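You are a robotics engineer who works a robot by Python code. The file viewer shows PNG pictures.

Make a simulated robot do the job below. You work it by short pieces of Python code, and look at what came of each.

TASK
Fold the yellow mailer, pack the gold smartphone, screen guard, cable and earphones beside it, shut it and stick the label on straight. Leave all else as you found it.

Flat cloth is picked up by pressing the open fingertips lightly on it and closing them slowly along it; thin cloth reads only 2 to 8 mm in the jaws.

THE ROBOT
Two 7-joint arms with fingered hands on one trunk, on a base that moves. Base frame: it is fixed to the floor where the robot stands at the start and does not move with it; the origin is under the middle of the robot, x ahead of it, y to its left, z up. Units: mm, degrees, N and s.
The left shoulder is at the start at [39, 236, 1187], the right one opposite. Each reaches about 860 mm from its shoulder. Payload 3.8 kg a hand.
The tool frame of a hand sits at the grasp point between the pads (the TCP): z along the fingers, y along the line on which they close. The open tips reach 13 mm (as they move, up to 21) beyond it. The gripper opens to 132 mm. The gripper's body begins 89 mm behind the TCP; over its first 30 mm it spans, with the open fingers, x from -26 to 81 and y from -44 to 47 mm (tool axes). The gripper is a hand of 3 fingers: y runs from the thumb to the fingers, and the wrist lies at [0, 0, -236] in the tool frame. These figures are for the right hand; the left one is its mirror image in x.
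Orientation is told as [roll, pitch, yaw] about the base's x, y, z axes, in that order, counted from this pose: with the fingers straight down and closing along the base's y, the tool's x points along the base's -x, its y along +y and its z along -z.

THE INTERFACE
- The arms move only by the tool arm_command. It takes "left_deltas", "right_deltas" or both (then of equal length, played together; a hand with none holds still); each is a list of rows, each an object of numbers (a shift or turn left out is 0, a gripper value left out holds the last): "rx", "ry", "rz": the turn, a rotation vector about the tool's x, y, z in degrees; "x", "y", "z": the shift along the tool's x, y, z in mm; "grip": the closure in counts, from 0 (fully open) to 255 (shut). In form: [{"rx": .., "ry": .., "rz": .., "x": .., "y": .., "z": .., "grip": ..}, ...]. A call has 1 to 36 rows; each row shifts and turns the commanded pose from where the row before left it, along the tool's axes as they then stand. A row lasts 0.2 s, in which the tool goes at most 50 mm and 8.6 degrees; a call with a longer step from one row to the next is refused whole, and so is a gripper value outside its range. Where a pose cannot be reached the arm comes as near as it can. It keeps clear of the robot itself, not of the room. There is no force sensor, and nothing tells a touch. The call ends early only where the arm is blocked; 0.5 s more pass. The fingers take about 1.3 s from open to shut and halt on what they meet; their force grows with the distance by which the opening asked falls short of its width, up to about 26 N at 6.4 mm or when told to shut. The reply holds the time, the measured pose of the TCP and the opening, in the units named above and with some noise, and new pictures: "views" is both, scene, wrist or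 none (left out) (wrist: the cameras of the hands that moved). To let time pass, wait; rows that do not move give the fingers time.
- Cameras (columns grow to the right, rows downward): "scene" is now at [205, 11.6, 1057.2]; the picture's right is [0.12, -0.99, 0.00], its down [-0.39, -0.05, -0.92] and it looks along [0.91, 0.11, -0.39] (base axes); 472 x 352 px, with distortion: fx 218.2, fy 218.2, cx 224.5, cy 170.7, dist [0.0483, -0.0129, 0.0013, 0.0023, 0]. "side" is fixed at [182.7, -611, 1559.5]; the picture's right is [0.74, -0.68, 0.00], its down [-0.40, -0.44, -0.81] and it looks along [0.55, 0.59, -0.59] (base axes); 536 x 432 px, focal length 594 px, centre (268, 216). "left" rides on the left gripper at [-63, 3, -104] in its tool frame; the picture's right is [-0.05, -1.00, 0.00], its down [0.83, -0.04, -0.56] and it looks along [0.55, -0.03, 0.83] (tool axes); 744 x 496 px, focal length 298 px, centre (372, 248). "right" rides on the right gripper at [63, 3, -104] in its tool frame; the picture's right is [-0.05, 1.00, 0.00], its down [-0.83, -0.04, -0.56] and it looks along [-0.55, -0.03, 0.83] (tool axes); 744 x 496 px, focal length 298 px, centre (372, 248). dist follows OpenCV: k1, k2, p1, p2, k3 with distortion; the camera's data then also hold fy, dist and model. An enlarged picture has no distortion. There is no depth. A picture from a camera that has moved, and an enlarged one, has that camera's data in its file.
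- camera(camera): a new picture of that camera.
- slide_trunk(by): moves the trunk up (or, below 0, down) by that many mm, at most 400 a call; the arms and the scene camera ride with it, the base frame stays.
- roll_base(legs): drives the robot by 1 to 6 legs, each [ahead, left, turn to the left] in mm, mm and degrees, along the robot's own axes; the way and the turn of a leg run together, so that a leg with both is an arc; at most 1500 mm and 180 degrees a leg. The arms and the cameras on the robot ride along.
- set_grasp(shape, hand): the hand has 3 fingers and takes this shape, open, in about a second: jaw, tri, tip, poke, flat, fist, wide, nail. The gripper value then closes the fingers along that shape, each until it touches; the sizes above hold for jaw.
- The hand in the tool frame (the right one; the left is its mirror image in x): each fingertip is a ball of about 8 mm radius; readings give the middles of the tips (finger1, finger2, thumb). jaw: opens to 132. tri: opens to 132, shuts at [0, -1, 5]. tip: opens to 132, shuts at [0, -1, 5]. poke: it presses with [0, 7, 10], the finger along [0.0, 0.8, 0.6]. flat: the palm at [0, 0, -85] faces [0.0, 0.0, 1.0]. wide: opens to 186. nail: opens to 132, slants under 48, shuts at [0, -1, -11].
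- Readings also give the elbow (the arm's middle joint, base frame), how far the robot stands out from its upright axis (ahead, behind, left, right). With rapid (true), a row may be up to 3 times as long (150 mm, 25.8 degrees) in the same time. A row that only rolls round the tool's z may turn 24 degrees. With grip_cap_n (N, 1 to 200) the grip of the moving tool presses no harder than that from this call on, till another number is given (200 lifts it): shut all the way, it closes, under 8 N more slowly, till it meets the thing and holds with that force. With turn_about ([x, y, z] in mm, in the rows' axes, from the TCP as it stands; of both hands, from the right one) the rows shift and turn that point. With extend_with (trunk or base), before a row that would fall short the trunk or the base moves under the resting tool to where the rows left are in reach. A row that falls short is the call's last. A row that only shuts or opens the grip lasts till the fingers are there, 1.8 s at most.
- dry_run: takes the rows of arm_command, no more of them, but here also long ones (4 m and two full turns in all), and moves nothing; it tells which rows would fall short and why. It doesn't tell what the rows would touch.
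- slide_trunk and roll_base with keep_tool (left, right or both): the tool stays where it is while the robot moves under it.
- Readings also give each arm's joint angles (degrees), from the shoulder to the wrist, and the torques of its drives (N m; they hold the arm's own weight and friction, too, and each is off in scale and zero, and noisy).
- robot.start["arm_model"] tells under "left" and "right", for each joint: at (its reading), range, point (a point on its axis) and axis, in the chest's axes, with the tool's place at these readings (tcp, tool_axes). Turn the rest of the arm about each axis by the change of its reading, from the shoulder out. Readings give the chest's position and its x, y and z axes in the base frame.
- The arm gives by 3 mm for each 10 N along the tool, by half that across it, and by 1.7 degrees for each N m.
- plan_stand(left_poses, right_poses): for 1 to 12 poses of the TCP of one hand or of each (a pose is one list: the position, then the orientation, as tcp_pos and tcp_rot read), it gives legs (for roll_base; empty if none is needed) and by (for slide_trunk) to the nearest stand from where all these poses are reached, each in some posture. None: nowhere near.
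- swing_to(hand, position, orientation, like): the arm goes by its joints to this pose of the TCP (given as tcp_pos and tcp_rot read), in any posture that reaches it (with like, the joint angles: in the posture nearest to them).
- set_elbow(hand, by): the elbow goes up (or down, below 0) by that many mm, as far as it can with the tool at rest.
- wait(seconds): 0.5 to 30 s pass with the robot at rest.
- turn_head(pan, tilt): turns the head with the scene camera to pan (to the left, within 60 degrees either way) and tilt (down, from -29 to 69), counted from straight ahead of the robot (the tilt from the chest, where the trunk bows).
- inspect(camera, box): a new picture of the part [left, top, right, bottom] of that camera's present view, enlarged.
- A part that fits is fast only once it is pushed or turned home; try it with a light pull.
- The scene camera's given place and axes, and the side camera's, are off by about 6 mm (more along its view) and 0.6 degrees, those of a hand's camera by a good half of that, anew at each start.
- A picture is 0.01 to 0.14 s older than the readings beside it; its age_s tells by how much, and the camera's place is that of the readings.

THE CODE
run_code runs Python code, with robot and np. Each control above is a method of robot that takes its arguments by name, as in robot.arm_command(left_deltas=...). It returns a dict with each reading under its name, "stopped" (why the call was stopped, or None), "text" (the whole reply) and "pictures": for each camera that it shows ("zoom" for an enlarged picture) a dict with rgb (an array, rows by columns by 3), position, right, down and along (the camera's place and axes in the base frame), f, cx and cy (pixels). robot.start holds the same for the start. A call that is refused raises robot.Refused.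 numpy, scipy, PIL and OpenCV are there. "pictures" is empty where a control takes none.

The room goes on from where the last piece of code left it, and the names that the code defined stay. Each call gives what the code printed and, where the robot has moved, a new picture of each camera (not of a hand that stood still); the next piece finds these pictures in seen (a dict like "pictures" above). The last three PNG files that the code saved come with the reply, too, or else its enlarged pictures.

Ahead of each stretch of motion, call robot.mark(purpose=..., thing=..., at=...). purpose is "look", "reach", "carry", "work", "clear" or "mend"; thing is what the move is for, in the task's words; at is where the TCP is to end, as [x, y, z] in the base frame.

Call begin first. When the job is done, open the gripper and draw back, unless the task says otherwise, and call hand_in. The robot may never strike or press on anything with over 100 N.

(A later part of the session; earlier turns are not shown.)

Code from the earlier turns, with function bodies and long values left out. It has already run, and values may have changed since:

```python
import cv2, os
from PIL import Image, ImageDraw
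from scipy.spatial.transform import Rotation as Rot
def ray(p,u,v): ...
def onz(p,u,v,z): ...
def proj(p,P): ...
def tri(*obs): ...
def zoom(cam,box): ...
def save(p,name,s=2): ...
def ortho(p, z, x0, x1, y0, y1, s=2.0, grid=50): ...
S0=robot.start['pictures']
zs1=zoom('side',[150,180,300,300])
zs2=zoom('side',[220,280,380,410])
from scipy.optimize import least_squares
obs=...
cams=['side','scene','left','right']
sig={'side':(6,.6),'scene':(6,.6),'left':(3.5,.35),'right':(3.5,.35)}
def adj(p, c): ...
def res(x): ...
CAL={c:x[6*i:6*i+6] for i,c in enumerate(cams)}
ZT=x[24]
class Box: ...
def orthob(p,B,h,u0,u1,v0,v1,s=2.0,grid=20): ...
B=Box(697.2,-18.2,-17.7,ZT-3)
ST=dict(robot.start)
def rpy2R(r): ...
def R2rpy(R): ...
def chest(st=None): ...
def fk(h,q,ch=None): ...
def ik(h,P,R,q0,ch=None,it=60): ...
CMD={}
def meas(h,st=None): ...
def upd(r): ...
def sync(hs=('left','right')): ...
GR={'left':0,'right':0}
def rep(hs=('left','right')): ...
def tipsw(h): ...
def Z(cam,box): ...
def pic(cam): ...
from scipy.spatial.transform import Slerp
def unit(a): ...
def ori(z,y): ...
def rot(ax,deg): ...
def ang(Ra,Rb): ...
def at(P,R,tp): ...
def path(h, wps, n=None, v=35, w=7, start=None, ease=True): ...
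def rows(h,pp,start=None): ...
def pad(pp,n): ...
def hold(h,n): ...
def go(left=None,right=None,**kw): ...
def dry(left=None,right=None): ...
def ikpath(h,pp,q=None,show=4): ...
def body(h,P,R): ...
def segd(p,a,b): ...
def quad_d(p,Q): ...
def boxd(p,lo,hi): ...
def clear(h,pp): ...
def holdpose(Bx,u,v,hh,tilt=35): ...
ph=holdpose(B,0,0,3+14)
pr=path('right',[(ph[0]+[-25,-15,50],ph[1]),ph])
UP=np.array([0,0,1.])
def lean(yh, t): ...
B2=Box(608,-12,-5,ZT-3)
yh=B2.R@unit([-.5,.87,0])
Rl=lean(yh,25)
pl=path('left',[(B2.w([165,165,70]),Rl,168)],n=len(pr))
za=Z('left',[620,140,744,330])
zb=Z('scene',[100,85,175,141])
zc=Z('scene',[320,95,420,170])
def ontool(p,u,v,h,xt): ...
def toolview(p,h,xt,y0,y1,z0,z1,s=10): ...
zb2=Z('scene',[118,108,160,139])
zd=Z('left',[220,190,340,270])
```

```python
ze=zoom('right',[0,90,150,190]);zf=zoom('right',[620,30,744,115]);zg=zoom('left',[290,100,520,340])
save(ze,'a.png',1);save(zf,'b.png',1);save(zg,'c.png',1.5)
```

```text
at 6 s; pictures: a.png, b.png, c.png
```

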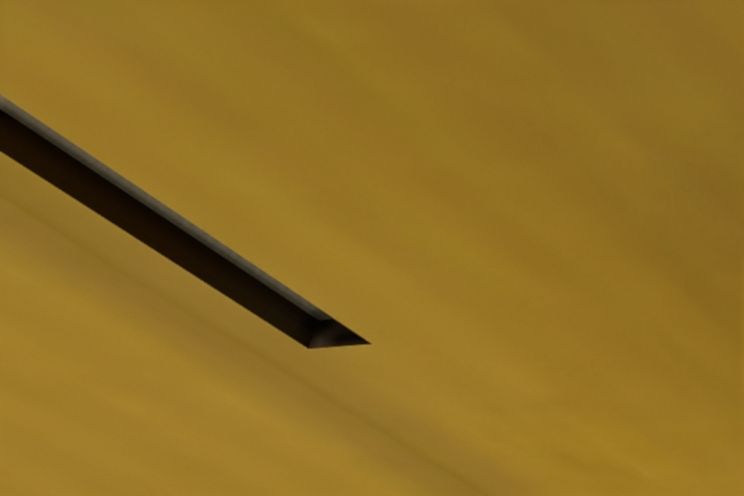

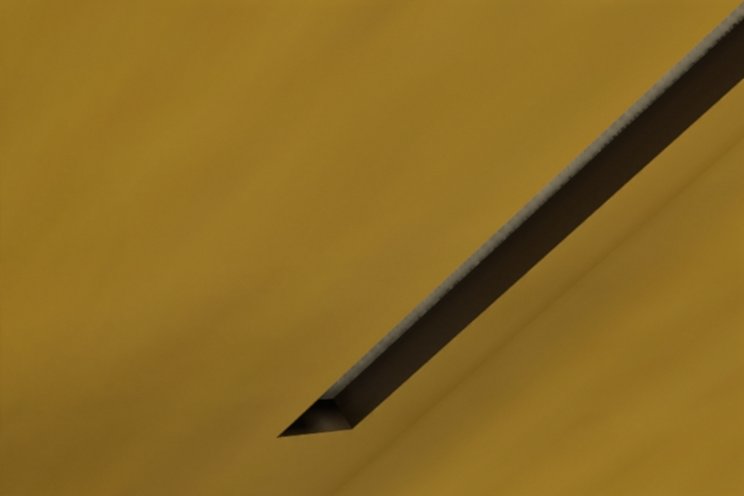

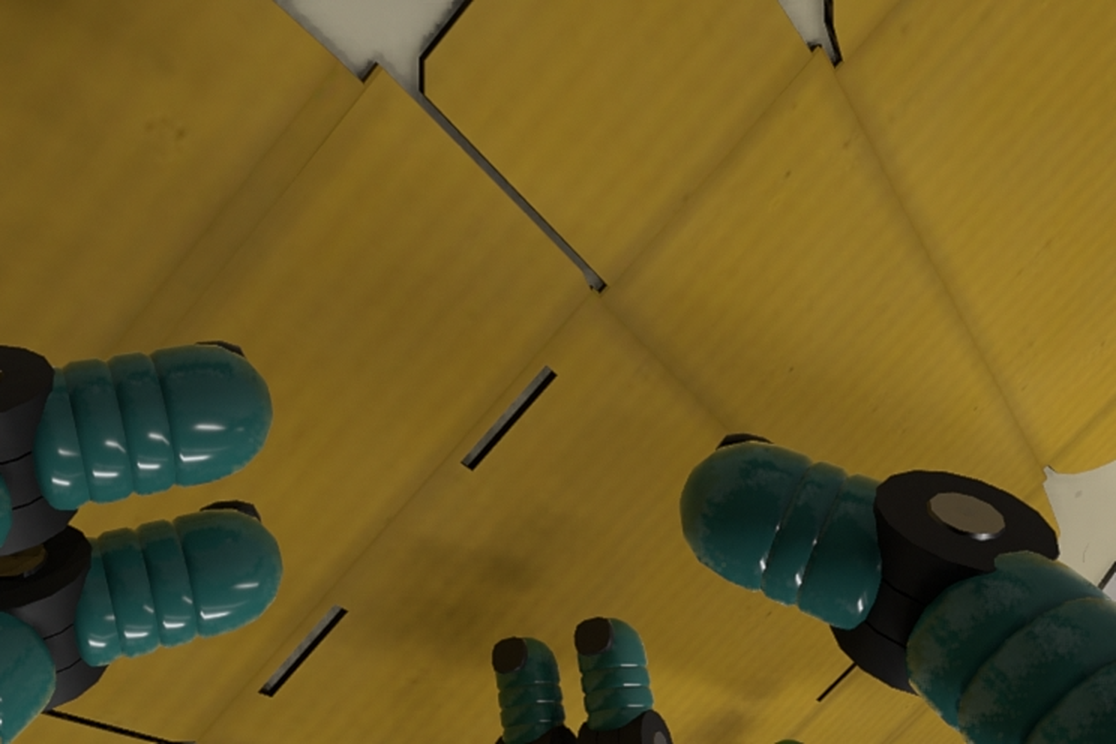

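```python
obs.update({
'SRi':[('right',ze,371,344),('side',zs2,333/2,268/2)],
'SRo':[('right',ze,309,348),('side',zs2,338/2,279/2)],
'SLi':[('right',zf,277,437),('side',zs1,507/2,467/2),('left',zg,348/1.5,611/1.5)],
'SLo':[('right',zf,353,429),('side',zs1,502/2,459/2),('left',zg,336/1.5,605/1.5)],
'SLb':[('side',zs1,767/2,392/2),('left',zg,557/1.5,375/1.5)],
'LC':[('side',zs1,720/2,223/2),('left',zg,381/1.5,68/1.5)],
})
names=list(obs)
tl=tipsw('left');tr=tipsw('right')
known=[('left',zg,207/1.5,409/1.5,tl[0]),('left',zg,226/1.5,570/1.5,tl[1]),('left',zg,748/1.5,510/1.5,tl[2]),('left',zg,527/1.5,668/1.5,tr[0]),('left',zg,612/1.5,652/1.5,tr[1])]
zbr=zoom('scene',[118,108,160,139]);zh=zoom('scene',[185,120,295,175]);zi=zoom('right',[150,160,630,300])
save(zh,'a.png',2);save(zi,'b.png',1.5);save(zbr,'c.png',2)
for c,p,u,v,P in known: print(np.round(proj(adj(p,CAL[c]),P)[0]-[u,v],1))
print(proj(adj(zh,CAL['scene']),tr)*2,proj(adj(zi,CAL['right']),tr)*1.5,proj(adj(zbr,CAL['scene']),tl)*2)
```

```text
[-19.1 -18.7]
[-15.4 -15.5]
[ -8.4 -13. ]
[-8.  -4.8]
[-7. -8.]
[[115.90223559 398.50640979]
 [148.34452179 317.17993319]
 [753.14002993 461.44084052]] [[967.67181924 290.69345313]
 [926.12897518 410.24655373]
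 [111.37370086 393.03945551]] [[ 684.13967806  353.99320983]
 [ 721.7242242   410.43775503]
 [1278.12704051   41.68636992]]
at 6 s; pictures: a.png, b.png, c.png
```

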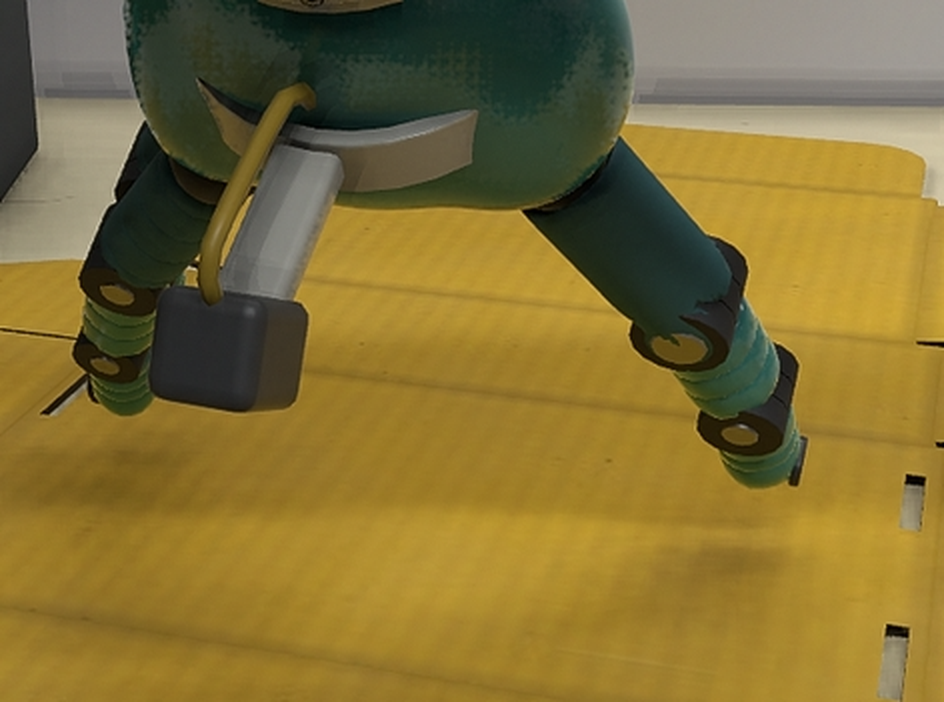

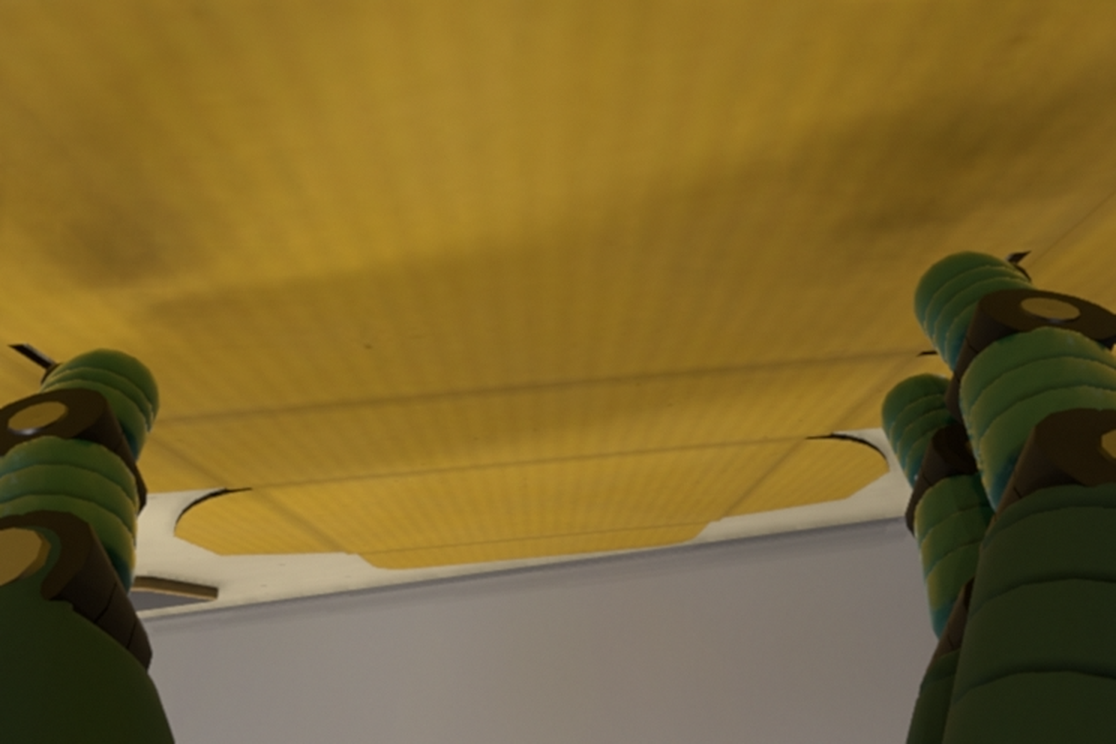

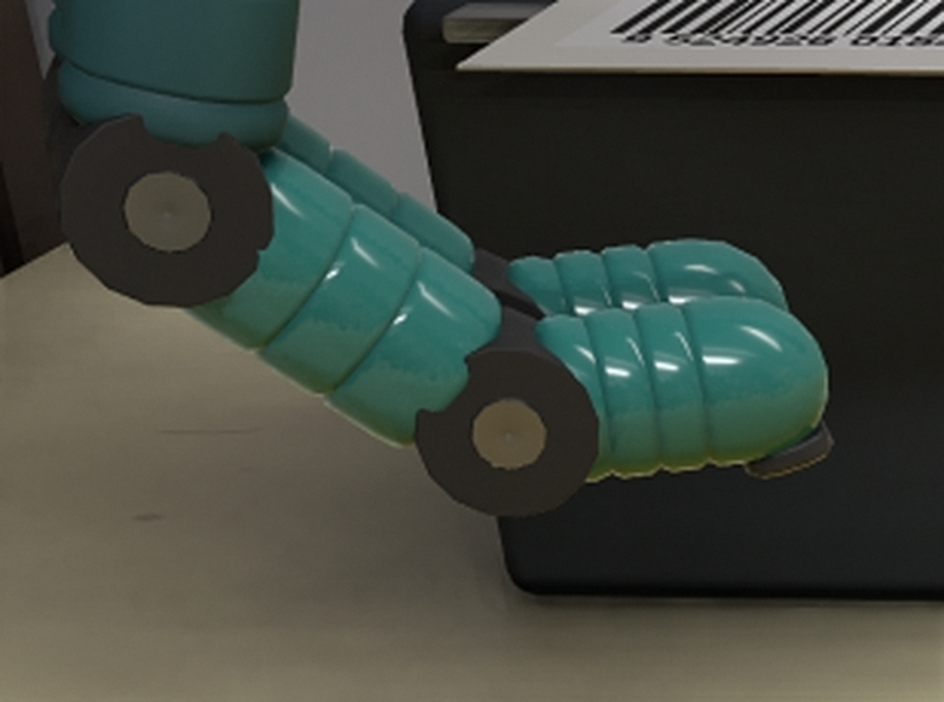

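```python
known+=[('scene',zh,122/2,386/2,tr[0]),('scene',zh,759/2,452/2,tr[2]),('scene',zbr,750/2,376/2,tl[1]),('scene',zbr,713/2,313/2,tl[0]),
('right',zi,968/1.5,303/1.5,tr[0]),('right',zi,925/1.5,415/1.5,tr[1]),('right',zi,105/1.5,402/1.5,tr[2])]
def rerr(p,u,v,P,s0):
    dist=(np.array(P)-p['position'])@p['along']
    return (proj(p,P)[0]-[u,v])/np.hypot(1.0,s0*p['f']/dist)
def res(x):
    r=[]
    C={c:x[6*i:6*i+6] for i,c in enumerate(cams)}
    for c in cams: r+=list(C[c][:3]/(sig[c][0]/1.5))+list(C[c][3:]/(sig[c][1]/1.5))
    z=x[24]
    for j,n in enumerate(names):
        P=[x[25+2*j],x[26+2*j],z]
        for c,p,u,v in obs[n]: r+=list(rerr(adj(p,C[c]),u,v,P,0.5))
    for c,p,u,v,P in known: r+=list(rerr(adj(p,C[c]),u,v,P,0.7))
    return np.array(r)
x0=np.zeros(25+2*len(names));x0[24]=856
for j,n in enumerate(names):
    c,p,u,v=obs[n][0];x0[25+2*j:27+2*j]=onz(p,u,v,856)[:2]
sol=least_squares(res,x0,loss='soft_l1')
x=sol.x;print(np.round(x[:24].reshape(4,6),2),x[24],np.sqrt(np.diag(np.linalg.inv(sol.jac.T@sol.jac)))[24])
print(np.round(sol.fun[24:],1))
CAL={c:x[6*i:6*i+6] for i,c in enumerate(cams)}
ZT=x[24];P2={n:x[25+2*j:27+2*j] for j,n in enumerate(names)}
for n in names: print(n,np.round(B.b([*P2[n],ZT]),1))
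```

```text
[[ 0.08 -0.64  0.21  0.16 -0.01  0.12]
 [-1.33 -3.98 -7.42 -0.15 -0.25  0.2 ]
 [-2.28 -5.6   0.91 -0.04 -0.09 -0.  ]
 [-0.09 -1.93  1.27  0.42  0.08 -0.27]] 852.834439592919 0.46269309293563915
[-0.1 -0.1 -0.2  0.1 -0.1 -0.3  0.4  0.3  1.4  0.9 -0.2  1.   0.  -0.1
  0.1 -0.1  0.2 -0.1  0.7  0.3  0.  -0.5 -0.6 -0.3  0.1 -0.   0.2  0.
  0.3  0.1 -0.4 -0.1 -0.8 -0.6  0.2 -0.3 -0.4 -0.1 -0.6 -0.6  0.1  0.2
 -0.  -0.9  0.9  0.3 -0.8 -1.   0.4  0.5 -0.4  0.2  0.1 -0.6  0.1  0.
 -0.2  0.3 -0.2 -0.2  0.4  0.   0.2  0.2 -0.5  1.1 -0.1  0.2  0.2 -0.8
  0.3  0.3 -0.3 -0.8 -0.1  0.   0.3  0.   0.5  0.2 -0.1  0.3 -0.2 -0.
  0.1 -0.1 -0.   0.2  0.2  0.1 -0.2  0.3  0.3 -0.3 -0.3  0.1 -0.7 -0.2
 -0.2 -0.   0.   0.4 -0.2 -0.2  0.  -0.2  0.   0.1 -0.9 -0.6 -0.4 -0.3
  1.6  0.5 -0.3  0.6  0.3 -0.6  0.7 -0.   0.8 -0.7 -0.4  0.2 -0.5  1.3
  0.1 -1.   0.3  0.8 -0.3 -0.3]
A [ -65.1 -257.2   -0.5]
B [ -72.2 -184.2   -0.5]
C [  72.  -184.5   -0.5]
D [ -51.9 -106.    -0.5]
E [  52.7 -105.5   -0.5]
F [-122.1 -178.8   -0.5]
G [-134.9 -153.8   -0.5]
H [-135.1  156.    -0.5]
I [-122.4  181.2   -0.5]
J [-65.8 260.8  -0.5]
K [ 65.6 261.9  -0.5]
L [ 121.5 -178.6   -0.5]
M [-140.2  115.    -0.5]
N [-140.    -9.5   -0.5]
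O [ -74.2 -112.    -0.5]
SRi [ -22.3 -105.6   -0.5]
SRo [ -22.7 -109.8   -0.5]
SLi [-23.  109.3  -0.5]
SLo [-23.  113.7  -0.5]
SLb [ 52.7 109.4  -0.5]
LC [ 72.9 187.4  -0.5]
at 6 s; pictures: none, as the robot has not moved
```

```python
TZ=850.0
o=B.w([0.2,1.8,0]);B=Box(o[0],o[1],-17.7,TZ)
P,R=CMD['right'];tq0=np.array(ST['right_joint torques'])
robot.mark(purpose='work',thing='yellow mailer',at=list(P-[0,0,20]))
r=go(right=path('right',[(P-[0,0,20],R)],n=4))
print(tipsw('right'))
def force(h,tq_free,st=None):
    st=st or ST
    p,r_,pts,ax=fk(h,st[h+'_joint angles'],chest(st))
    J=np.cross(ax,p-pts)/1000
    dt=np.array(st[h+'_joint torques'])-tq_free
    return np.round(np.linalg.lstsq(J,-dt,rcond=None)[0],1)
print(force('right',tq0))
```

```text
right tcp [700.4 -17.3 867.9] rpy [3.1, -35.3, -19.2] err [1.1 1.5 2.7] rot err [-0.7 -0.1  0.3] w 132.0
   tips [[11.9, 74.1, 5.0], [-12.1, 74.0, 5.4], [0.1, -75.4, 3.6]] q [97.9, 25.9, -94.9, 80.3, 55.3, -71.0, 15.8] elbow [459.9, -240.2, 1170.3] tq [12.22, 2.59, 4.09, -0.37, 1.17, 0.04, 0.65]
[[716.18823493  55.83793487 860.21923694]
 [734.88121337  49.24552164 873.75742903]
 [679.81356718 -89.64911021 861.58058261]]
[ 1.  -0.4  7.3]
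at 8 s; pictures: scene, right, left, side
```

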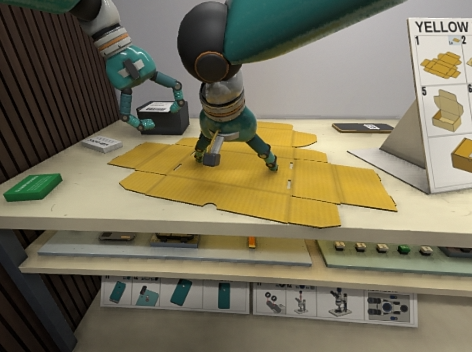

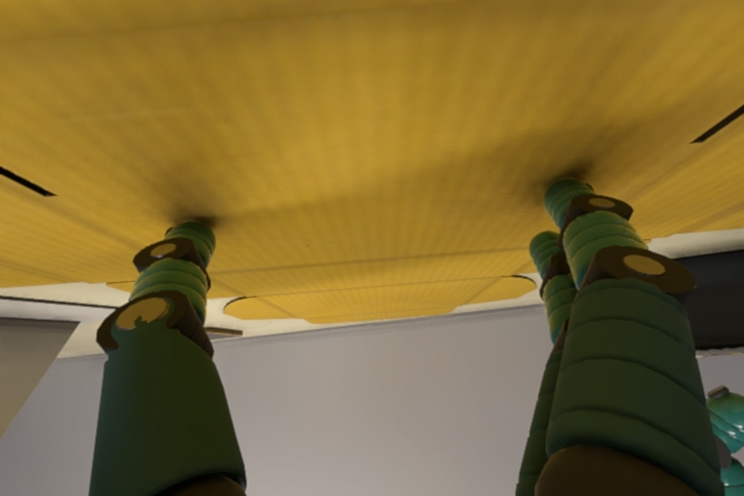

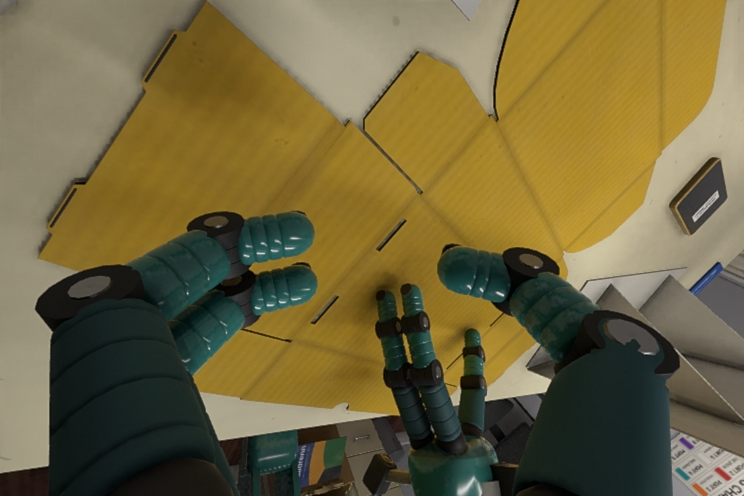

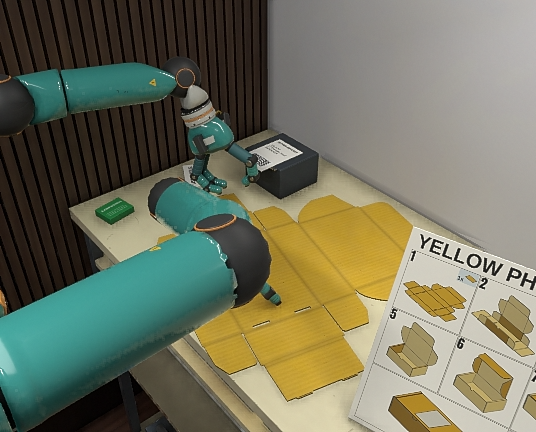

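```python
L0=adj(S0['left'],CAL['left']);R0=adj(S0['right'],CAL['right'])
print('table edge',np.round([onz(L0,115,129,TZ),onz(L0,740,195,TZ),onz(R0,0,308,TZ),onz(R0,700,308,TZ)],1))
rep(('left',))
def carry(pose,Ba,Bb): return (Bb.w(Ba.b(pose[0])),Bb.R@Ba.R.T@pose[1])
B2=Box(587,-12,-2.8,TZ)
wps=[]
for t,s in [(.3,0.03),(.6,.2),(.85,.6),(1,1)]:
    o=B.o+(B2.o-B.o)*t;Bt=Box(o[0],o[1],B.yaw+(B2.yaw-B.yaw)*s,TZ)
    print(np.round(Bt.w([[251,164,0],[272,104,0],[122,180,0],[65,-261,0],[-66,261,0]])[:,:2]).tolist())
    wps.append(carry(CMD['right'],B,Bt))
pr=path('right',wps,v=12,w=2.5)
robot.mark(purpose='carry',thing='yellow mailer',at=list(wps[-1][0]))
r=go(right=pr);print(tipsw('right'))
B0=B;B=B2
```

```text
table edge [[ 555.8  403.2  850. ]
 [ 523.5 -213.4  850. ]
 [ 502.8 -576.6  850. ]
 [ 542.5  219.8  850. ]]
left tcp [788.  137.5 922.5] rpy [-24.8, 0.0, 25.1] err [ 1.2 -0.5 -0.8] rot err [0.2 0.1 0.2] w 43.5
   tips [[-12.5, 29.8, -10.8], [12.2, 29.8, -10.8], [-0.4, -32.4, -12.1]] q [89.6, 34.0, -66.1, 35.5, -78.2, 70.7, -49.4] elbow [453.4, 298.7, 1153.2] tq [18.9, 6.75, 5.57, 1.02, 0.24, -0.2, 0.16]
[[953.0, 67.0], [955.0, 3.0], [835.0, 121.0], [649.0, -284.0], [679.0, 254.0]]
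[[916.0, 81.0], [921.0, 18.0], [795.0, 129.0], [628.0, -283.0], [634.0, 255.0]]
[[877.0, 111.0], [888.0, 49.0], [752.0, 147.0], [628.0, -281.0], [578.0, 255.0]]
[[846.0, 140.0], [864.0, 79.0], [718.0, 162.0], [639.0, -276.0], [534.0, 252.0]]
right tcp [591.8 -12.8 867.4] rpy [3.2, -35.7, -4.3] err [2.9 1.  2.2] rot err [-0.6 -0.7  0.3] w 131.6
   tips [[12.1, 74.6, 5.5], [-12.1, 74.0, 5.4], [0.1, -75.4, 3.6]] q [98.0, 34.2, -97.9, 110.0, 45.7, -74.1, 23.8] elbow [458.7, -286.0, 1180.2] tq [11.06, 1.92, 5.13, 1.24, 0.73, 0.34, 0.46]
[[588.3814211   62.45886363 859.26140287]
 [607.89457822  60.38530856 873.43698288]
 [590.63025268 -88.00546337 861.00469157]]
at 11 s; pictures: scene, right, side
```

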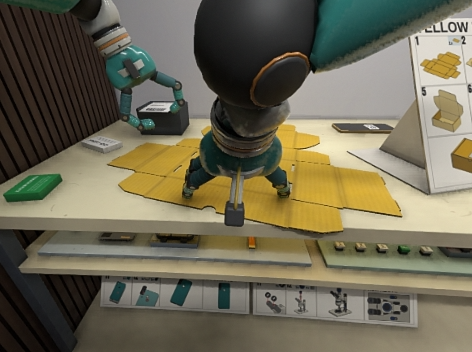

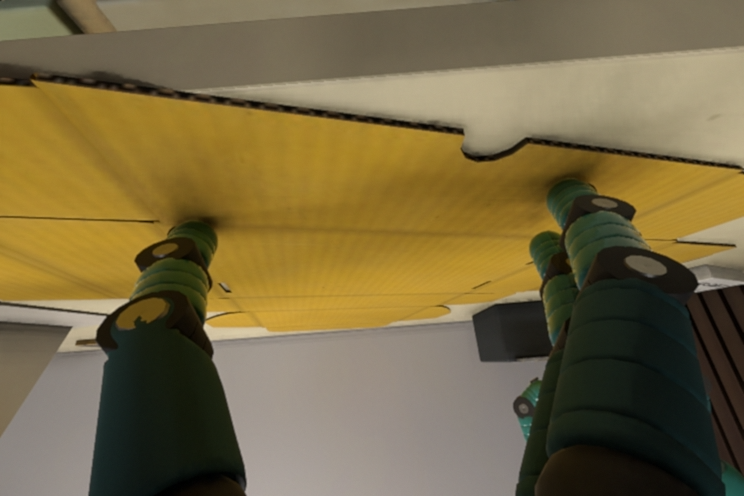

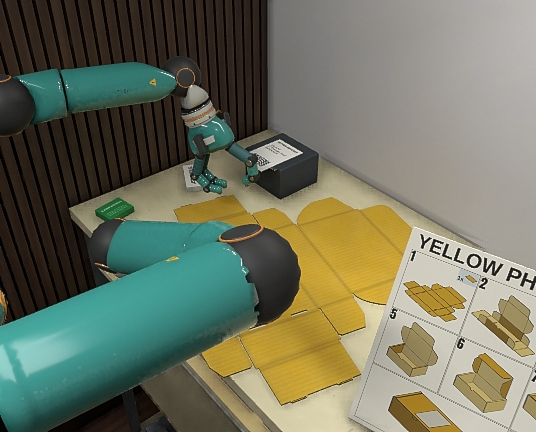

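```python
# outline of the flat blank (box frame), left half; mirrored for the right
def mir(a): return [(u,-v) for u,v in a]
OUT=[[(-140,11),(-140,113),(-137.5,113),(-135,155),(-122.3,180),(-78,180),(-74.5,176),(-74.5,113)],
[(-72,116),(-72,186),(-68.5,186),(-65.5,259.3),(65.5,259.3),(68.5,186),(72,186),(72,116)],
[(74.5,113),(74.5,176),(78,180),(122,180),(135,155),(137.5,113)],
[(141,106),(146,122),(163,141),(201,165),(251,165),(272,105),(279,105),(279,100),(322,100),(336,93),(341,80),(341,0)],
[(-52.3,107.5),(-22.8,107.5),(-22.8,111.7),(-52.3,111.7),(-52.3,107.5)],[(52.3,107.5),(22.8,107.5),(22.8,111.7),(52.3,111.7),(52.3,107.5)]]
OUT=OUT+[mir(a) for a in OUT]
def overlay(p,lines,s=2,col=(255,0,0)):
    im=cv2.resize(p['rgb'],None,fx=s,fy=s,interpolation=cv2.INTER_CUBIC)
    for L in lines:
        L=np.array(L,float);pts=np.vstack([np.linspace(a,b,8) for a,b in zip(L,L[1:])])
        ok=((pts-p['position'])@p['along'])>5
        uv=proj(p,pts)*s
        for i in range(len(pts)-1):
            if ok[i] and ok[i+1] and np.abs(uv[i:i+2]).max()<1e4:
                cv2.line(im,tuple((uv[i]*8-4).astype(int).tolist()),tuple((uv[i+1]*8-4).astype(int).tolist()),col,1,cv2.LINE_AA,3)
    return im
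def flatlines(Bx): return [Bx.w([(u,v,2.8) for u,v in a]) for a in OUT]
zs=Z('side',[240,280,390,410]);save(zs,'a.png',2)
zl=pic('left');save(zl,'b.png',1.5)
```

```text
at 11 s; pictures: a.png, b.png
```

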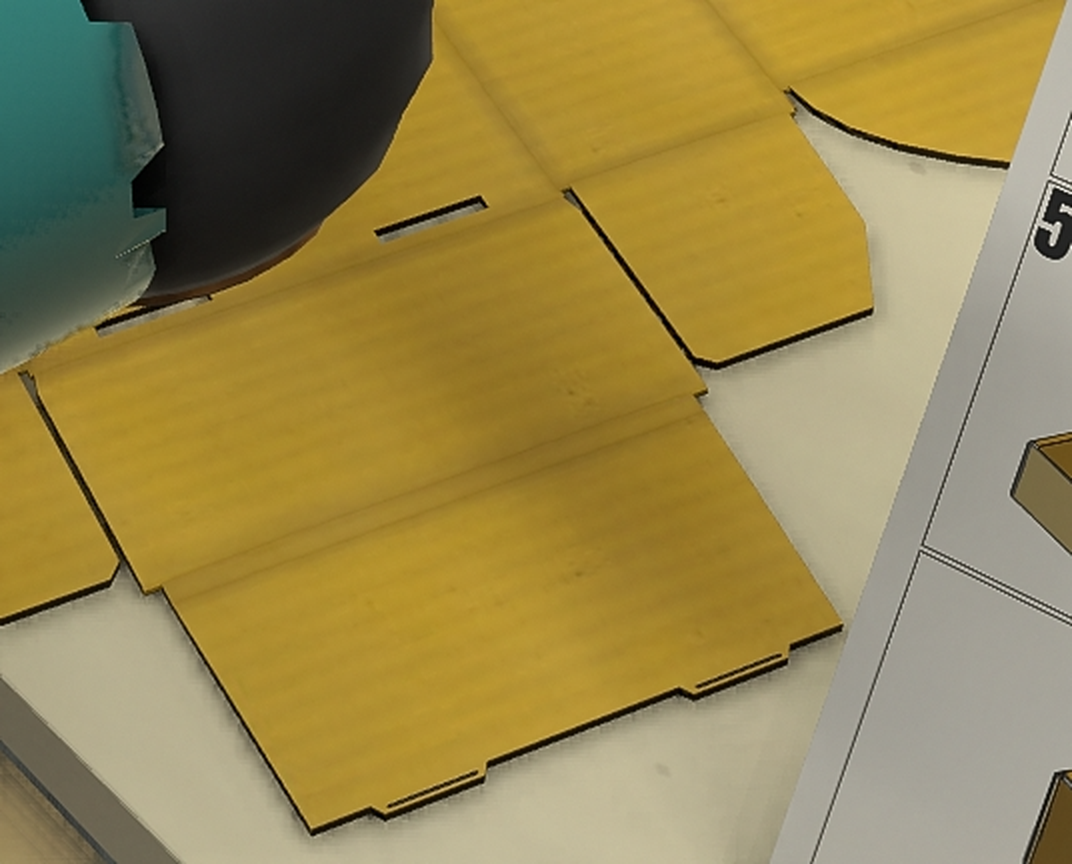

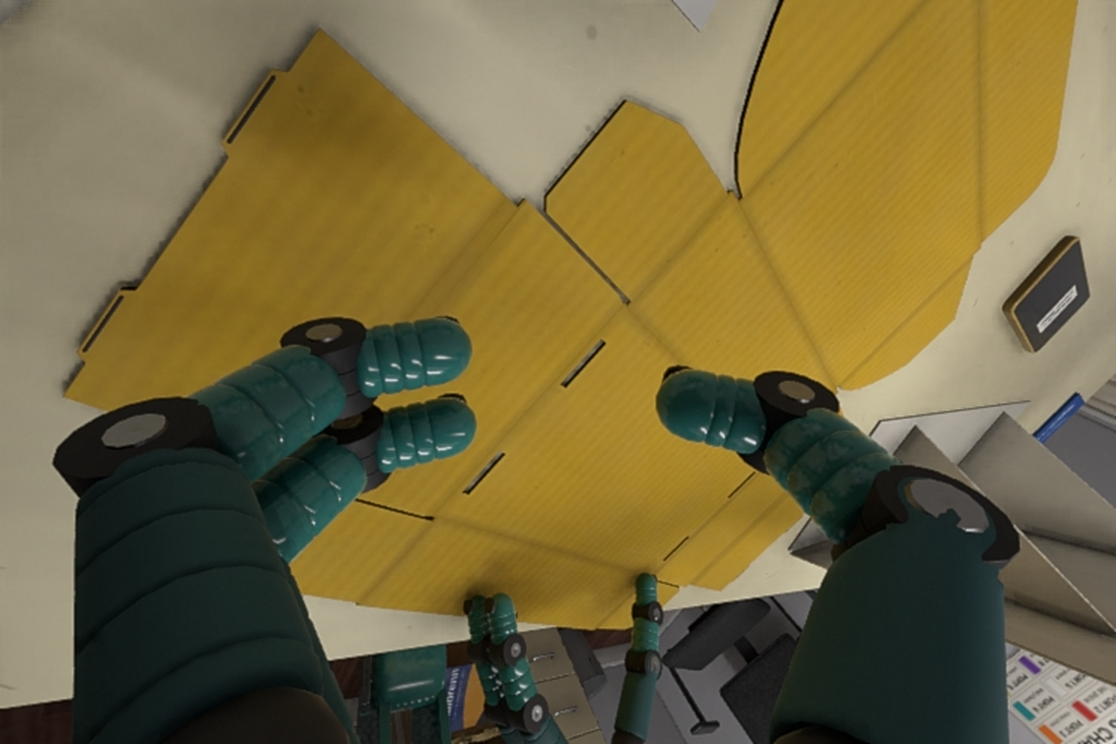

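```python
def fitbox(items,B0):
    def f(x):
        Bx=Box(x[0],x[1],x[2],TZ);r=[]
        for p,u,v,pt in items: r+=list(rerr(p,u,v,Bx.w(pt),0.5))
        return r
    s=least_squares(f,[B0.o[0],B0.o[1],B0.yaw]);print('box',np.round(s.x,1),np.round(s.fun,1));return Box(*s.x,TZ)
B=fitbox([(zs,312/2,829/2,(-65.5,-259.3,2.8)),(zs,842/2,625/2,(65.5,-259.3,2.8)),(zs,706/2,390/2,(72,-186,2.8)),(zs,872/2,309/2,(122,-180,2.8)),
(zl,320/1.5,29/1.5,(65.5,259.3,2.8)),(zl,67/1.5,397/1.5,(-65.5,259.3,2.8)),(zl,524/1.5,200/1.5,(72,186,2.8))],B0)
def edge(y): return 534+0.0535*y
for pt in [(-140,-113),(-135,-155),(-122,-180),(-140,-60),(-140,0)]:
    w=B.w([*pt,0]);print(pt,np.round(w[:2]),'overhang',round(edge(w[1])-w[0],1))
print(B.b(tipsw('right')))
# gravity model from the free poses so far
FREE={'left':[([102.0,49.4,-73.3,72.4,-81.9,95.3,-44.7],[17.06,6.2,7.49,-0.27,-0.04,0.03,0.18]),([89.8,34.0,-66.0,35.5,-78.2,70.8,-49.3],[18.47,7.6,5.4,1.39,0.15,-0.27,0.22])],
'right':[([103.9,66.5,-79.8,128.9,101.7,-81.7,-6.2],[12.01,2.66,6.05,-1.77,0.01,-0.08,0.14]),([98.8,27.5,-92.9,82.3,56.1,-72.4,15.1],[16.31,4.55,6.14,-0.84,-0.58,-0.05,0.2])]}
def greg(h,q,ch=None):
    p,R,pts,ax=fk(h,q,ch)
    cs=[((pts[1]+pts[3])/2,3),(pts[3],3),((pts[3]+pts[5])/2,5),(pts[5],6),(p-R[:,2]*120,7)]
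    A=np.zeros((7,len(cs)))
    for k,(c,nj) in enumerate(cs):
        for j in range(nj): A[j,k]=np.cross(ax[j],(c-pts[j])/1000)[2]*9.81
    return A
def gfit():
    global GM
    GM={}
    for h in FREE:
        A=np.vstack([greg(h,q) for q,t in FREE[h]]);b=np.hstack([t for q,t in FREE[h]])
        n=len(FREE[h]);A=np.hstack([A,np.tile(np.eye(7),(n,1))])
        Rg=np.diag([.1]*5+[1.]*7);x0=np.array([1,.5,1,.5,1]+[0]*7)
        GM[h]=x0+np.linalg.lstsq(np.vstack([A,Rg]),np.r_[b-A@x0,np.zeros(12)],rcond=None)[0]
        print(h,np.round(GM[h],2),'rms',np.round(np.std(A@GM[h]-b),2))
def ext(h):
    q=ST[h+'_joint angles'];g=greg(h,q)@GM[h][:5]+GM[h][5:]
    p,r_,pts,ax=fk(h,q);J=np.cross(ax,p-pts)/1000;W=np.array([1,1,1.5,1.5,3,3,3])
    return np.round(np.linalg.lstsq(J*W[:,None],-(np.array(ST[h+'_joint torques'])-g)*W,rcond=None)[0],1)
gfit();print(ext('right'),ext('left'))
```

```text
box [690.4 -17.4 -18.6] [-0.5  0.3  0.6  0.1 -0.3 -0.4  0.3 -0.5  0.1 -0.1 -0.7  0.2  1.1  0.7]
(-140, -113) [522. -80.] overhang 8.0
(-135, -155) [ 513. -121.] overhang 14.4
(-122, -180) [ 517. -149.] overhang 8.5
(-140, -60) [539. -30.] overhang -6.2
(-140, 0) [558.  27.] overhang -22.2
[[-122.14155692   43.26523147    9.26140287]
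 [-102.98280263   47.50846911   23.43698288]
 [ -72.13237977  -98.66310659   11.00469157]]
left [-1.01  2.04  0.63  1.27  0.71 -0.3   0.98  0.25  0.4  -0.11 -0.    0.13] rms 0.28
right [ 2.03  1.07  0.4   1.08  0.68  0.08 -0.13 -0.01 -0.24 -0.09 -0.02  0.11] rms 0.18
[ 3.2 -0.6  4.6] [ 0.2 -0.4 -0.8]
at 11 s; pictures: none, as the robot has not moved
```

```python
ET=rot(UP,-3.06)   # table axes
def pitched(yaw,p,fingers_below=True):
    # pointing along yaw, p degrees below the horizontal; fingers on the lower / near side
    f=rot(UP,yaw)[:,0];p=np.radians(p)
    z=f*np.cos(p)-UP*np.sin(p);y=-f*np.sin(p)-UP*np.cos(p)
    return ori(z,y if fingers_below else -y)
def ftip(w): return np.array([0,8+w/2,5.])
def cnt(w): return 255*(1-w/132)
w0=B.w([-138,-122,0]);yE=w0[1];E0=np.array([edge(yE),yE,TZ])
def ept(out,h): return E0-ET[:,0]*out+UP*h
Rr=pitched(-3,35)
Pn,Rn=CMD['right']
pre=at(ept(30,-10),Rr,ftip(50))
mid=(np.array([535,-45,905.]),Slerp([0,1],Rot.from_matrix([Rn,Rr]))(0.45).as_matrix(),cnt(80))
mid2=(pre[0]+[-4,8,38],Slerp([0,1],Rot.from_matrix([Rn,Rr]))(0.9).as_matrix(),cnt(50))
pr=path('right',[(Pn+[-6,0,22],Rn,cnt(120)),mid,mid2,(*pre,cnt(50))])
ikpath('right',pr);clear('right',pr)
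Rl=lean(B.R@unit([-.45,.89,0]),12)
NT=np.array([0,29.8,-10.8])
hl=at(B.w([0,48,2.8+10.3+14]),Rl,NT)
pl=path('left',[(hl[0]+[10,20,28],Rl),hl],n=len(pr))
ikpath('left',pl);clear('left',pl)
dry(left=pl,right=pr)
```

```text
0 [ 99.  36. -96. 112.  48. -76.  23.] 0.0 0.0 elbow [ 456. -294. 1194.]
4 [ 105.   34. -101.  119.   48.  -82.   12.] 0.0 0.0 elbow [ 457. -276. 1221.]
8 [ 110.   32. -109.  127.   44.  -87.   -1.] 0.0 0.0 elbow [ 455. -257. 1245.]
12 [ 114.   29. -117.  134.   38.  -92.  -14.] 0.0 0.0 elbow [ 454. -238. 1256.]
16 [ 106.   28. -124.  133.   25.  -96.  -30.] 0.0 0.0 elbow [ 460. -246. 1210.]
right clear {'card': 243, 'printer': 333, 'table': 85, 'wall': 470}
0 [ 90.  34. -67.  37. -78.  71. -49.] 0.0 0.0 elbow [ 454.  296. 1154.]
4 [ 92.  33. -72.  43. -78.  71. -45.] 0.0 0.0 elbow [ 456.  286. 1161.]
8 [ 95.  28. -77.  44. -78.  73. -44.] 0.0 0.0 elbow [ 460.  258. 1166.]
12 [ 97.  22. -80.  40. -77.  75. -46.] 0.0 0.0 elbow [ 460.  221. 1166.]
16 [ 95.  20. -82.  40. -78.  71. -44.] 0.0 0.0 elbow [ 458.  211. 1152.]
left clear {'card': 276, 'printer': 81, 'table': 96, 'wall': 224}
every row is in reach
left fingertips at the last pose, as now bent (base frame): [[719.0, 30.0, 877.0], [695.0, 27.0, 877.0], [715.0, -31.0, 891.0]]
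right fingertips at the last pose, as now bent (base frame): [[475.0, -97.0, 805.0], [477.0, -73.0, 806.0], [561.0, -90.0, 929.0]]
at 11 s; pictures: scene, side
```

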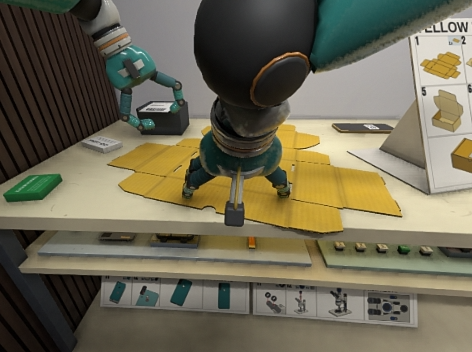

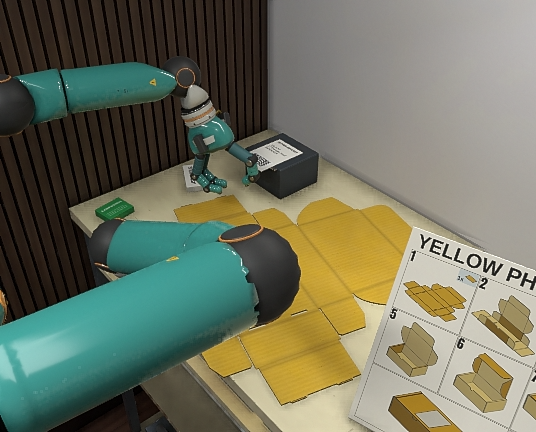

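```python
def tipsm(h,P,R,g):
    w=132*(1-g/255);m=-1 if h=='left' else 1
    return np.array([[12*m,8+w/2,5],[-12*m,8+w/2,5],[0,-9-w/2,4]])@R.T+P
def tipclear(h,pp,lag=2):
    out=[]
    for i,(P,R,g) in enumerate(pp):
        g2=pp[i-lag][2] if i>=lag else GR[h]
        T=np.vstack([tipsm(h,P,R,g),tipsm(h,P,R,g2)])
        out.append(round(min(boxd(t,[edge(t[1])-15,-900,815],[1100,400,853])-8 for t in T)))
    print(h,'tip clearance',out)
tipclear('right',pr)
```

```text
right tip clearance [18, 19, 18, 17, 15, 13, 11, 11, 13, 16, 20, 22, 23, 24, 24, 12, 7]
at 11 s; pictures: none, as the robot has not moved
```

```python
hl2=(hl[0]-[0,0,16],Rl)
pl=path('left',[(hl[0]+[10,20,28],Rl),hl],n=len(pr)-2);pl+=path('left',[hl2],n=3,start=pl[-1])
robot.mark(purpose='reach',thing='yellow mailer front wall',at=list(pre[0]))
r=go(left=pl,right=pr)
print(B.b(tipsw('left')),ext('left'));print(tipsw('right'),ext('right'))
```

```text
left tcp [711.   -2.2 856.4] rpy [-11.9, 0.0, 8.1] err [ 0.8  0.8 -0.3] rot err [ 0.1  0.  -0.2] w 43.6
   tips [[-12.5, 29.8, -10.8], [12.2, 29.8, -10.8], [-0.4, -32.4, -12.1]] q [92.2, 18.2, -75.1, 39.2, -85.5, 73.1, -44.3] elbow [456.8, 207.8, 1134.8] tq [18.34, 5.56, 5.69, 0.51, 0.13, -0.12, 0.13]
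right tcp [515.1 -88.2 871.1] rpy [-55.1, -0.2, 87.1] err [1.  0.1 1.2] rot err [ 0.2 -0.1  0.1] w 50.3
   tips [[11.8, 31.9, 5.1], [-12.3, 33.1, 4.9], [0.6, -34.3, 4.2]] q [115.7, 20.3, -131.7, 132.7, 29.0, -90.3, -18.5] elbow [454.5, -193.0, 1247.3] tq [12.72, 4.19, 3.67, 0.55, -0.17, -0.64, 0.17]
[[ 11.76976252  54.64254058  10.82301231]
 [-10.30543423  43.56212143  10.82301231]
 [ 28.138599    -4.94142252  24.92097433]] [-0.   0.1 -0.3]
[[500.45748084 -99.1716599  841.97819869]
 [500.82740076 -75.05660328 841.19257561]
 [538.10479864 -90.05606186 896.82594554]] [-0.3 -0.5 -0.7]
at 15 s; pictures: scene, right, left, side
```

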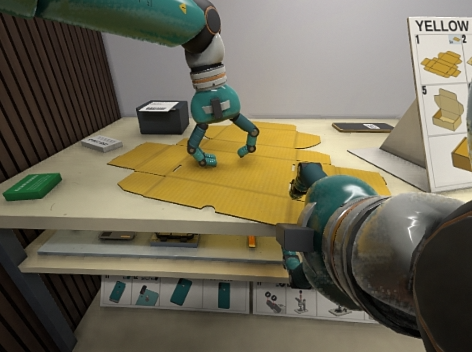

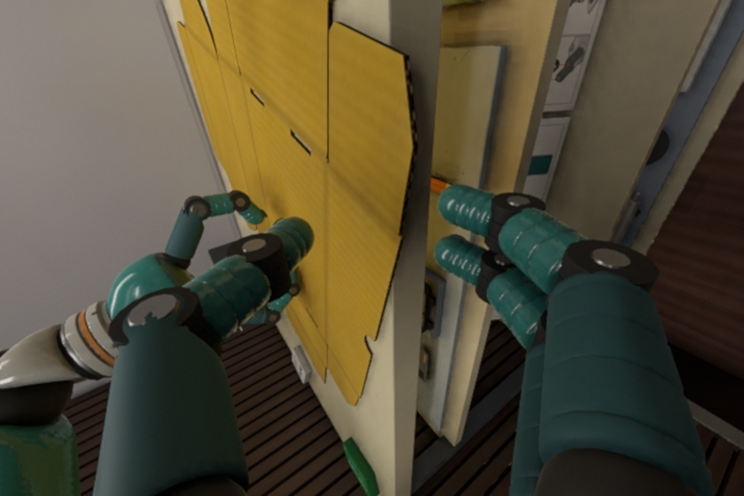

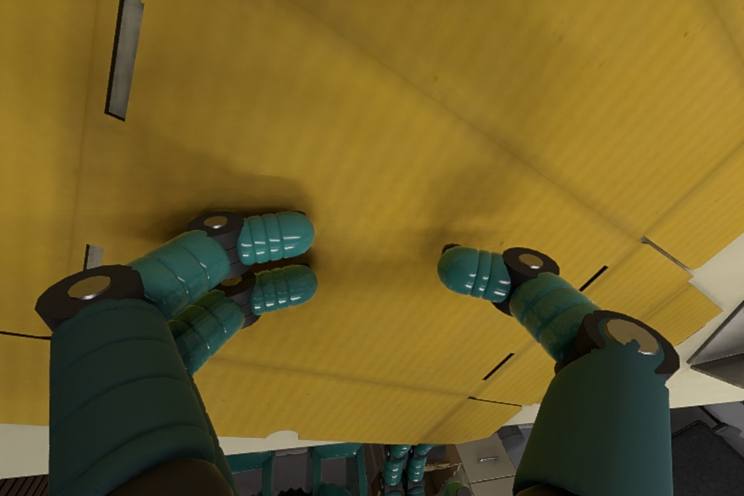

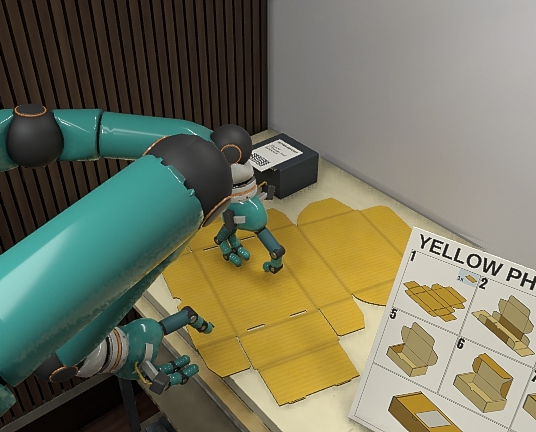

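```python
za=Z('scene',[180,138,230,175]);save(za,'a.png',2)
zb=Z('right',[340,110,520,290]);save(zb,'b.png',1.3)
print(proj(za,tipsw('left'))*2)
E=[[ [edge(y),y,TZ] for y in (-200,0)]]
Image.fromarray(overlay(zb,flatlines(B)+E,1.3)).save('b.png')
```

```text
[[ 601.52189836  379.85488745]
 [ 621.600744    476.09046462]
 [1158.48349887  274.31005408]]
at 15 s; pictures: a.png, b.png
```

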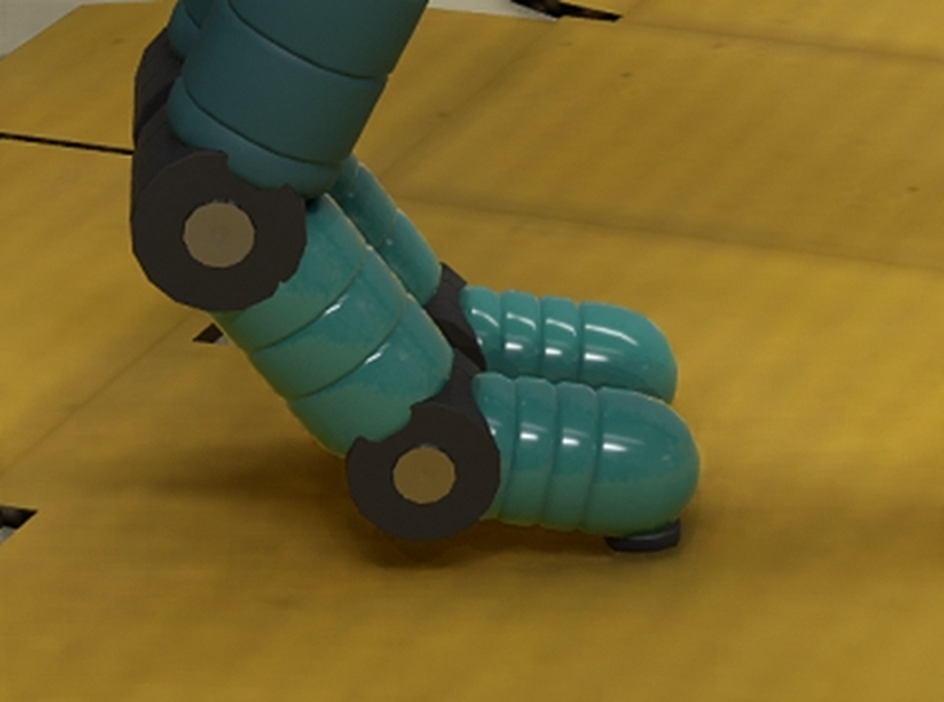

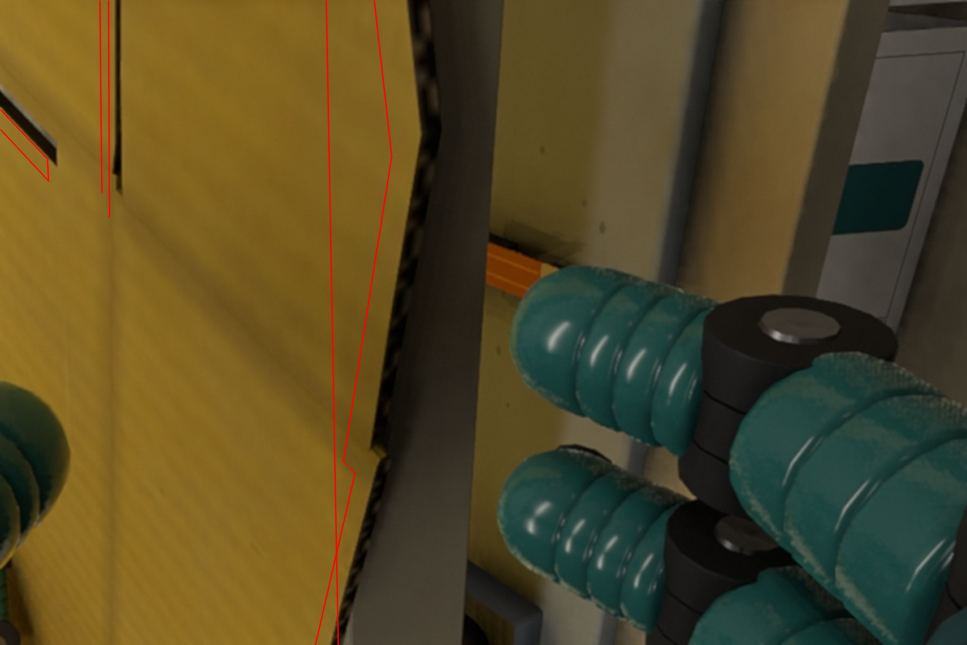

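```python
E=[[ [edge(y),y,TZ] for y in (-400,400)]]
pr_=pic('right');pl_=pic('left');ps_=Z('side',[150,180,400,410])
def dots(im,p,P,s,col=(0,0,255)):
    for u,v in proj(p,P)*s: cv2.circle(im,(int(u),int(v)),3,col,-1)
    return im
T=np.vstack([tipsw('left'),tipsw('right')])
Image.fromarray(dots(overlay(pr_,flatlines(B)+E,1.6),pr_,T,1.6)).save('a.png')
Image.fromarray(dots(overlay(pl_,flatlines(B)+E,1.6),pl_,T,1.6)).save('b.png')
Image.fromarray(dots(overlay(ps_,flatlines(B)+E,2),ps_,T,2)).save('c.png')
print(pr_['position'],meas('right'))
```

```text
[ 426.72435903 -149.28247491  924.71098689] (array([515.1, -88.2, 871.1]), array([[-0.05059263, -0.57126832,  0.8192026 ],
       [-0.99871327,  0.03180574, -0.03949929],
       [-0.00349065, -0.82014688, -0.57214239]]))
at 15 s; pictures: a.png, b.png, c.png
```

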